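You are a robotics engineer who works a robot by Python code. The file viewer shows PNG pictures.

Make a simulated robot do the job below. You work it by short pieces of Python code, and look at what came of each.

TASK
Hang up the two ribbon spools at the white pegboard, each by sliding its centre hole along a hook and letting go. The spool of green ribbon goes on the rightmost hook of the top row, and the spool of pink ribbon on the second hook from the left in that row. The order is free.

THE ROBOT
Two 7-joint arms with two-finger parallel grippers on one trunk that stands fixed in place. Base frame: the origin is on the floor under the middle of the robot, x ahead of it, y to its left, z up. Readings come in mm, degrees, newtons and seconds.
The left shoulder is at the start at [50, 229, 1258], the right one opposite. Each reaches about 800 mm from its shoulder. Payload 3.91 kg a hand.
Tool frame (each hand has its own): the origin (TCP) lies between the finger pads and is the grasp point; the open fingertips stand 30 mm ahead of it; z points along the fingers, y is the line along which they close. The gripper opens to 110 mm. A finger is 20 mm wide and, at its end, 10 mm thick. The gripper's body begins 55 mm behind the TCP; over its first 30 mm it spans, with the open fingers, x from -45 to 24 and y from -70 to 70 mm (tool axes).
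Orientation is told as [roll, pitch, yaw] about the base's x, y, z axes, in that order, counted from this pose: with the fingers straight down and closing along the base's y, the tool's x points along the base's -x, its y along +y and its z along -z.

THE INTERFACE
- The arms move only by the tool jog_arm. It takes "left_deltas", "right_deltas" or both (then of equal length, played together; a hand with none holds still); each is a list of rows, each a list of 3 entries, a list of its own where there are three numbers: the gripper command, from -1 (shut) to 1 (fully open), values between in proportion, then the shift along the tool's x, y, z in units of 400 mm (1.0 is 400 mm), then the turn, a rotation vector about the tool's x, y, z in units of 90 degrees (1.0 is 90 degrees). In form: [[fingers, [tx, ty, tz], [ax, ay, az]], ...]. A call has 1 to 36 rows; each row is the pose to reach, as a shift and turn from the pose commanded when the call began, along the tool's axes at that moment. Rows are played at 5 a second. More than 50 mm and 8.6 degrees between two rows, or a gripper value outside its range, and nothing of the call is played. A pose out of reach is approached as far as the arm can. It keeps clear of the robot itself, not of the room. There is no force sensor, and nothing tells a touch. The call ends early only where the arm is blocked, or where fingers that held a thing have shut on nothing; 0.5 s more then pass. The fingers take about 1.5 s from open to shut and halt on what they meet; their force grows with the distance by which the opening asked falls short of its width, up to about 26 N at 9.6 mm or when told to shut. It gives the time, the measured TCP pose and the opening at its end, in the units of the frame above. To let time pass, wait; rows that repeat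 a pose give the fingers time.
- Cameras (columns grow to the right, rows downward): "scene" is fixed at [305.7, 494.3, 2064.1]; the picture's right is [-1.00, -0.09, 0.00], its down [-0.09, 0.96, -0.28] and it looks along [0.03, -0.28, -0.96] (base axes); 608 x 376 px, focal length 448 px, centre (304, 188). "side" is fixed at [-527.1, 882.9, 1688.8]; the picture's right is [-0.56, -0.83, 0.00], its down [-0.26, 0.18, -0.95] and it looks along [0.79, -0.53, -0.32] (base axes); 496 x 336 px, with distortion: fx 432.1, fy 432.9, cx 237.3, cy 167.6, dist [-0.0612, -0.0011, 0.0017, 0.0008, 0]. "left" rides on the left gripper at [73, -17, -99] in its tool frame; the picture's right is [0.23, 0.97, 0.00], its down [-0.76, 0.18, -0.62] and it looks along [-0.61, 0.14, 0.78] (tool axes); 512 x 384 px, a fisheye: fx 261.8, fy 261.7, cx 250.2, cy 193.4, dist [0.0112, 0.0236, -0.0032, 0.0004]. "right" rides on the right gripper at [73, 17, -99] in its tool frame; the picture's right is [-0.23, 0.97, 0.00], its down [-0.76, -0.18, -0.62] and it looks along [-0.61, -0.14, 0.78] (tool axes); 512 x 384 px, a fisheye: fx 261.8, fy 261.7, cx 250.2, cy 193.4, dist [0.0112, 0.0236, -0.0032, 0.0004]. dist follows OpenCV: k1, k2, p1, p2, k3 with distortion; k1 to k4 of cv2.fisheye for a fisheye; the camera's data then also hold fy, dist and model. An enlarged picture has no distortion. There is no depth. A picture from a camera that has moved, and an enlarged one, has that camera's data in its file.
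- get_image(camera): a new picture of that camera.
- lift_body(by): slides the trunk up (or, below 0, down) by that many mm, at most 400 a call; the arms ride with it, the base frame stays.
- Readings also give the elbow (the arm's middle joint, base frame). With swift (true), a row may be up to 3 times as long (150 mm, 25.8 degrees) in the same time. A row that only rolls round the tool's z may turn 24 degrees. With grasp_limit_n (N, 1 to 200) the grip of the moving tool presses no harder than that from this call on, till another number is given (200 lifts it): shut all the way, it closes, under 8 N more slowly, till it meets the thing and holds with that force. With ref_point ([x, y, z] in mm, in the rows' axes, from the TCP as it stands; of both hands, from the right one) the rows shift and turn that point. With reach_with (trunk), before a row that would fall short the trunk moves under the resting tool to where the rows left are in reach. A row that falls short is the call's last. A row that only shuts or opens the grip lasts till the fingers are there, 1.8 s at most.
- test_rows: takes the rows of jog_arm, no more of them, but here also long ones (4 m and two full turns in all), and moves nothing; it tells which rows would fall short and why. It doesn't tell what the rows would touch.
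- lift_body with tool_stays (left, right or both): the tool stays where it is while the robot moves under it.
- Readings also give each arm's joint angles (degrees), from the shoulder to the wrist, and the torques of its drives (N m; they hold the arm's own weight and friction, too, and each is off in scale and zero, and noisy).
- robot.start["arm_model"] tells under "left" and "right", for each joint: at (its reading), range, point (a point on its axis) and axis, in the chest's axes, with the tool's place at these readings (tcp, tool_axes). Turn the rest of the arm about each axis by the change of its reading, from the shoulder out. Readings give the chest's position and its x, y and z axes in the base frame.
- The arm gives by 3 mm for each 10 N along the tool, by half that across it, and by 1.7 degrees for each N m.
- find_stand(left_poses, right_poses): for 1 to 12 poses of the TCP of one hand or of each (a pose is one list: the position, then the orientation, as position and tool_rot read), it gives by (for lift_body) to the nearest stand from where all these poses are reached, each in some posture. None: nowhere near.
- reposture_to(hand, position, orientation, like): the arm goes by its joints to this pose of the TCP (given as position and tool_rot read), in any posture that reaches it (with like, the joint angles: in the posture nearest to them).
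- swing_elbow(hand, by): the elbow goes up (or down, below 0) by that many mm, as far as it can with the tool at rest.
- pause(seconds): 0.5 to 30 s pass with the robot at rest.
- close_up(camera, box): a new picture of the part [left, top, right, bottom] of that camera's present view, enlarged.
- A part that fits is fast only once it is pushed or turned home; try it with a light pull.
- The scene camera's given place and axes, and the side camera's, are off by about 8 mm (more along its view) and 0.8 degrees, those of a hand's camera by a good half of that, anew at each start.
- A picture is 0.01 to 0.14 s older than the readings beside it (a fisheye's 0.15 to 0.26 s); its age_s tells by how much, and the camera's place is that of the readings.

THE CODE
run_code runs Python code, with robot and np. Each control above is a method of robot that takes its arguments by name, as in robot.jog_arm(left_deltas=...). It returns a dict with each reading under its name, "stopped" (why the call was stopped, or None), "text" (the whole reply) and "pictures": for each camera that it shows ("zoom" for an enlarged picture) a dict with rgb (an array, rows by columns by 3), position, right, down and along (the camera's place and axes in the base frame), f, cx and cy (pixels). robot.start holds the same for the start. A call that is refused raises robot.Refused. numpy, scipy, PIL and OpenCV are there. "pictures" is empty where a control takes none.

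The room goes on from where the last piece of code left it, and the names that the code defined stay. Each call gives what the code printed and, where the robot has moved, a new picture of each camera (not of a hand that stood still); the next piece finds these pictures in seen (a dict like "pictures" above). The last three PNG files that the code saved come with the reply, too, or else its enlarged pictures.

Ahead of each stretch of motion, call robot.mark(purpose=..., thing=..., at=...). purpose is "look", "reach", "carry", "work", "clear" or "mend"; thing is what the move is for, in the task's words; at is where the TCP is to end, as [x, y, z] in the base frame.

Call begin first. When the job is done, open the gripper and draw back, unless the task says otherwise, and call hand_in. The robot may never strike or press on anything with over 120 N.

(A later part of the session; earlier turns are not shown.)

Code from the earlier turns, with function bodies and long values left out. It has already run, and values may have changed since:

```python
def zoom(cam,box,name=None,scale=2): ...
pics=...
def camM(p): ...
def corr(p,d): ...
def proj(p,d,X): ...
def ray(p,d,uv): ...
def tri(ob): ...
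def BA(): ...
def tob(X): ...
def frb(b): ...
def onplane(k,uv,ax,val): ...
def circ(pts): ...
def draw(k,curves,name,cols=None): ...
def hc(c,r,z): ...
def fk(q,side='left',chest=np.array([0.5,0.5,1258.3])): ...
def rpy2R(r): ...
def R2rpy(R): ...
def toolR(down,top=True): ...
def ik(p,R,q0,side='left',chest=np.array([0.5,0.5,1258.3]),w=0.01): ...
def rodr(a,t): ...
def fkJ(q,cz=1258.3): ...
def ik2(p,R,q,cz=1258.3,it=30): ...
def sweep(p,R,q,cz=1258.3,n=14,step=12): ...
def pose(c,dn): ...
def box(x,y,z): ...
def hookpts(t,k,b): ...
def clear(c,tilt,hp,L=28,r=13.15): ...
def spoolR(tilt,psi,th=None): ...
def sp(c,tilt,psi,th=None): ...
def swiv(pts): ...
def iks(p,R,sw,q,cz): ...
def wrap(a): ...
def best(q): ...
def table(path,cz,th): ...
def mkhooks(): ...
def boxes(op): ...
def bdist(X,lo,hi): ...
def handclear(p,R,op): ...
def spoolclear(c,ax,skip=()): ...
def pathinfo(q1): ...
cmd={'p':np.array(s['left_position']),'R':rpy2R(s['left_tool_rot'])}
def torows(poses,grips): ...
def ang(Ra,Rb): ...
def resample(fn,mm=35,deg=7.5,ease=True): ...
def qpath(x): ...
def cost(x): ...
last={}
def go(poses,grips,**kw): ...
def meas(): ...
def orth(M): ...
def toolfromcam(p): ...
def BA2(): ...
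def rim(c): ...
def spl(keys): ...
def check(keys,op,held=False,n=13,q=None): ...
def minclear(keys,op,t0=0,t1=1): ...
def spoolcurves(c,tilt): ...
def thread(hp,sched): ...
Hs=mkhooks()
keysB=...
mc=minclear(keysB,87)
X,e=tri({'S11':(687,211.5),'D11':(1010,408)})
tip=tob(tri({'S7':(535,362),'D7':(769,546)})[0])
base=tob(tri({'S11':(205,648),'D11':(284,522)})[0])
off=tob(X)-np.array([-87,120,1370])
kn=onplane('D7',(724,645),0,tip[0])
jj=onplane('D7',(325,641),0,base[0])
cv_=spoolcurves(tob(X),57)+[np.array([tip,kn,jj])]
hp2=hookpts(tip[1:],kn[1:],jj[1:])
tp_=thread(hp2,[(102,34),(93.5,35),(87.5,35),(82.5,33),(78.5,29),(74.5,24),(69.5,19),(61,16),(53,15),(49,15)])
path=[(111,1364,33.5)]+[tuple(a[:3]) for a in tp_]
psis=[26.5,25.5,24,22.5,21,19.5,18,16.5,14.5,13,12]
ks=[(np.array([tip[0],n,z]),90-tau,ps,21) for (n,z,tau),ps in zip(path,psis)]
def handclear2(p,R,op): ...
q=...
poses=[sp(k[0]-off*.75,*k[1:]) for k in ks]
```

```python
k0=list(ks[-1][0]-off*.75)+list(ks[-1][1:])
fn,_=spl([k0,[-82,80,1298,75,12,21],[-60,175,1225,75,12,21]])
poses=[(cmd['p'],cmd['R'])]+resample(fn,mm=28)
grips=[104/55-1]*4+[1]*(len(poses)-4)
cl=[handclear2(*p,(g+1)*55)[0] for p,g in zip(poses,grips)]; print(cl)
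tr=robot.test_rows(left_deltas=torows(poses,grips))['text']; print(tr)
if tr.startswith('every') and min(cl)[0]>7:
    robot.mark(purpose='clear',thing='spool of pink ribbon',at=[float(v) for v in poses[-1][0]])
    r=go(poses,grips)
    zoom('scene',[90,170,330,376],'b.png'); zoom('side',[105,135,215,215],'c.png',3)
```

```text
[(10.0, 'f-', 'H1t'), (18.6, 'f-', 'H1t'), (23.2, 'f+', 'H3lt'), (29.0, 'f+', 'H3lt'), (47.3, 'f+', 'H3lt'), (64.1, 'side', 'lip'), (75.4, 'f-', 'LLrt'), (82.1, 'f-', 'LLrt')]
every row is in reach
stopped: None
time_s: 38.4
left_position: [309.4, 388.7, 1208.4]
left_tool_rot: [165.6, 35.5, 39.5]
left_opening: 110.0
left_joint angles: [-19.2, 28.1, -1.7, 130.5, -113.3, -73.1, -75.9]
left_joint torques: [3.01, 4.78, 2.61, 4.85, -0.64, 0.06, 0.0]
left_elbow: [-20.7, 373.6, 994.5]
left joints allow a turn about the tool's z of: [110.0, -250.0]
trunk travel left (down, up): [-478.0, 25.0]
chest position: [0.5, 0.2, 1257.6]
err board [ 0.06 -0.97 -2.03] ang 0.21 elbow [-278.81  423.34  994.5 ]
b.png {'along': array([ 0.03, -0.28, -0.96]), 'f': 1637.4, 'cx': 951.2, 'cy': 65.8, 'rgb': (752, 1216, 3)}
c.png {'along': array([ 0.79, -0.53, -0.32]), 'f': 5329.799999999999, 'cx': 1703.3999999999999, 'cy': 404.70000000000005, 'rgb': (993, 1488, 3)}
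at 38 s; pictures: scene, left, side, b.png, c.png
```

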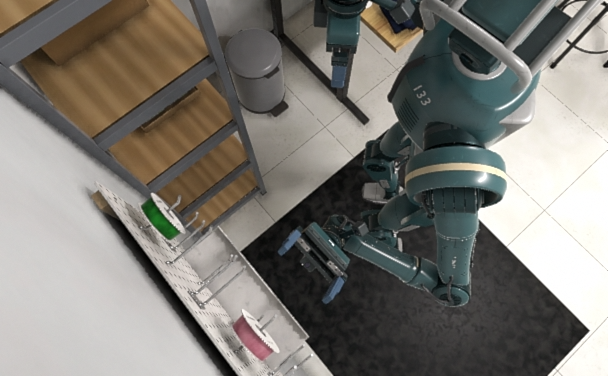

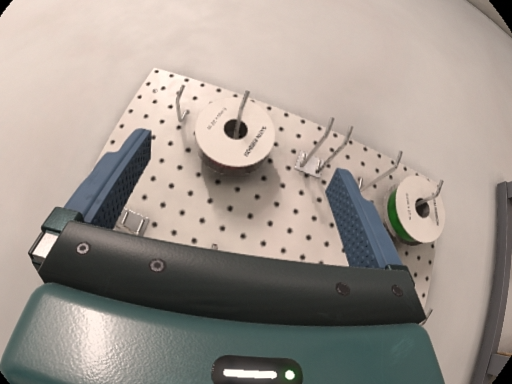

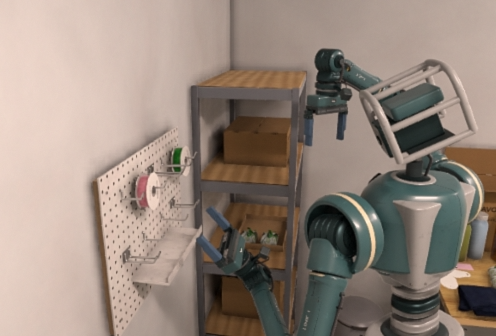

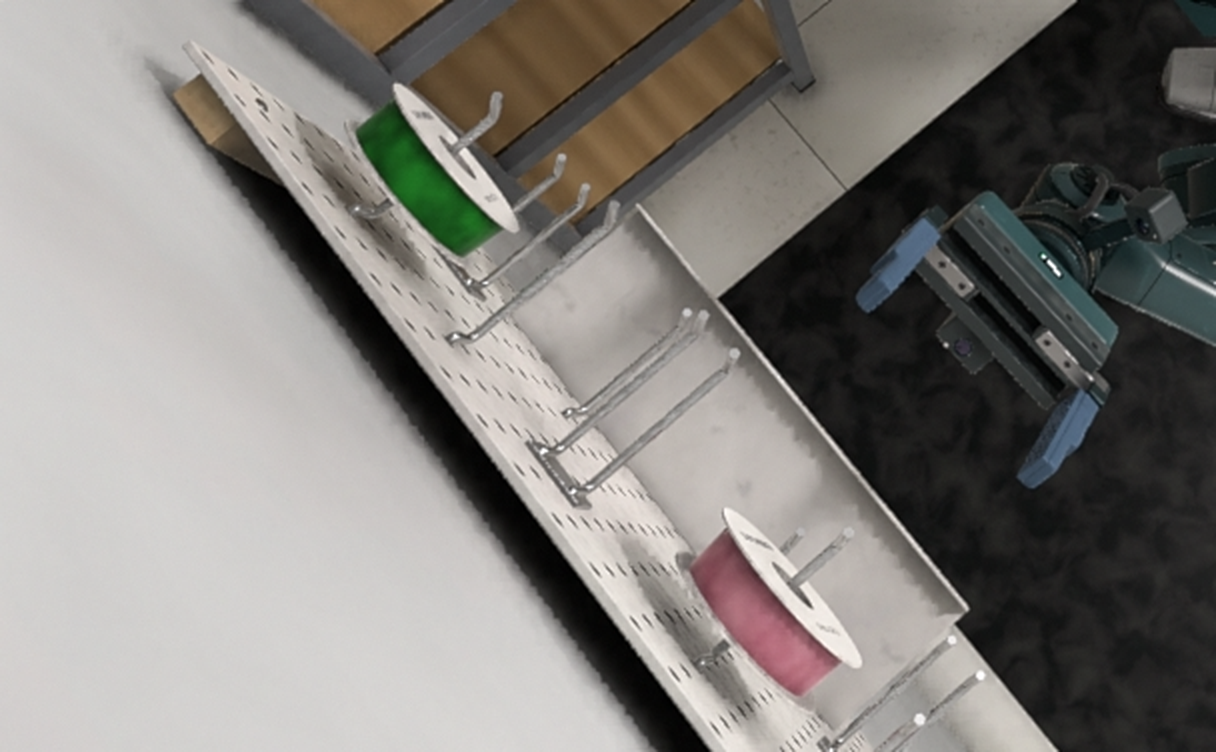

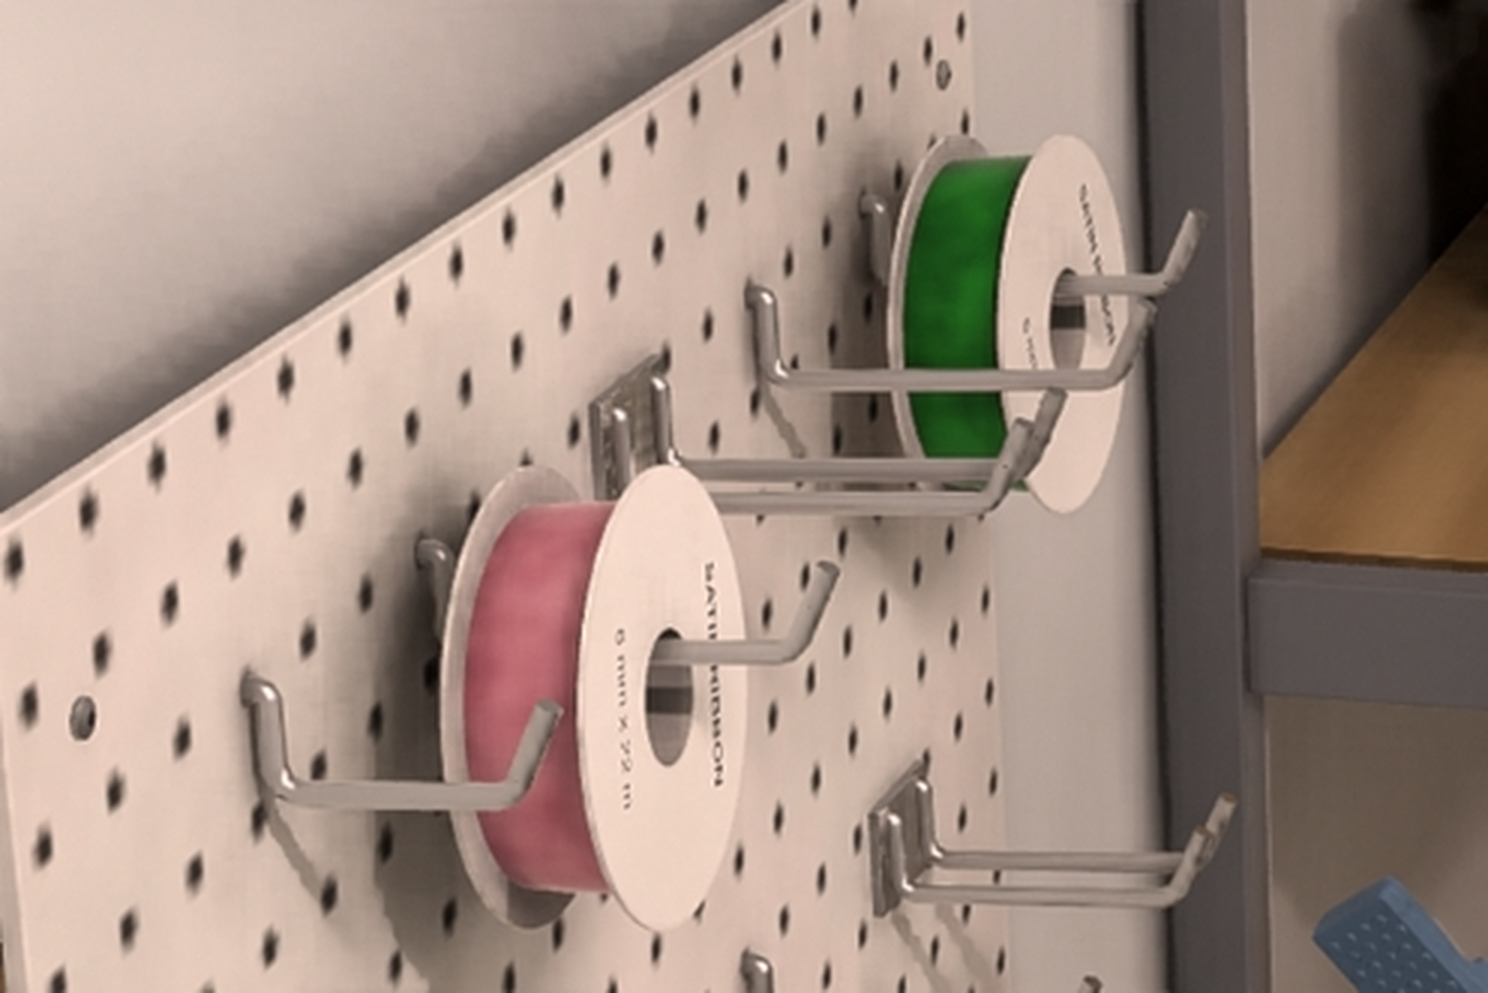

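Request:
hand_in()

```text
Handed in.
```

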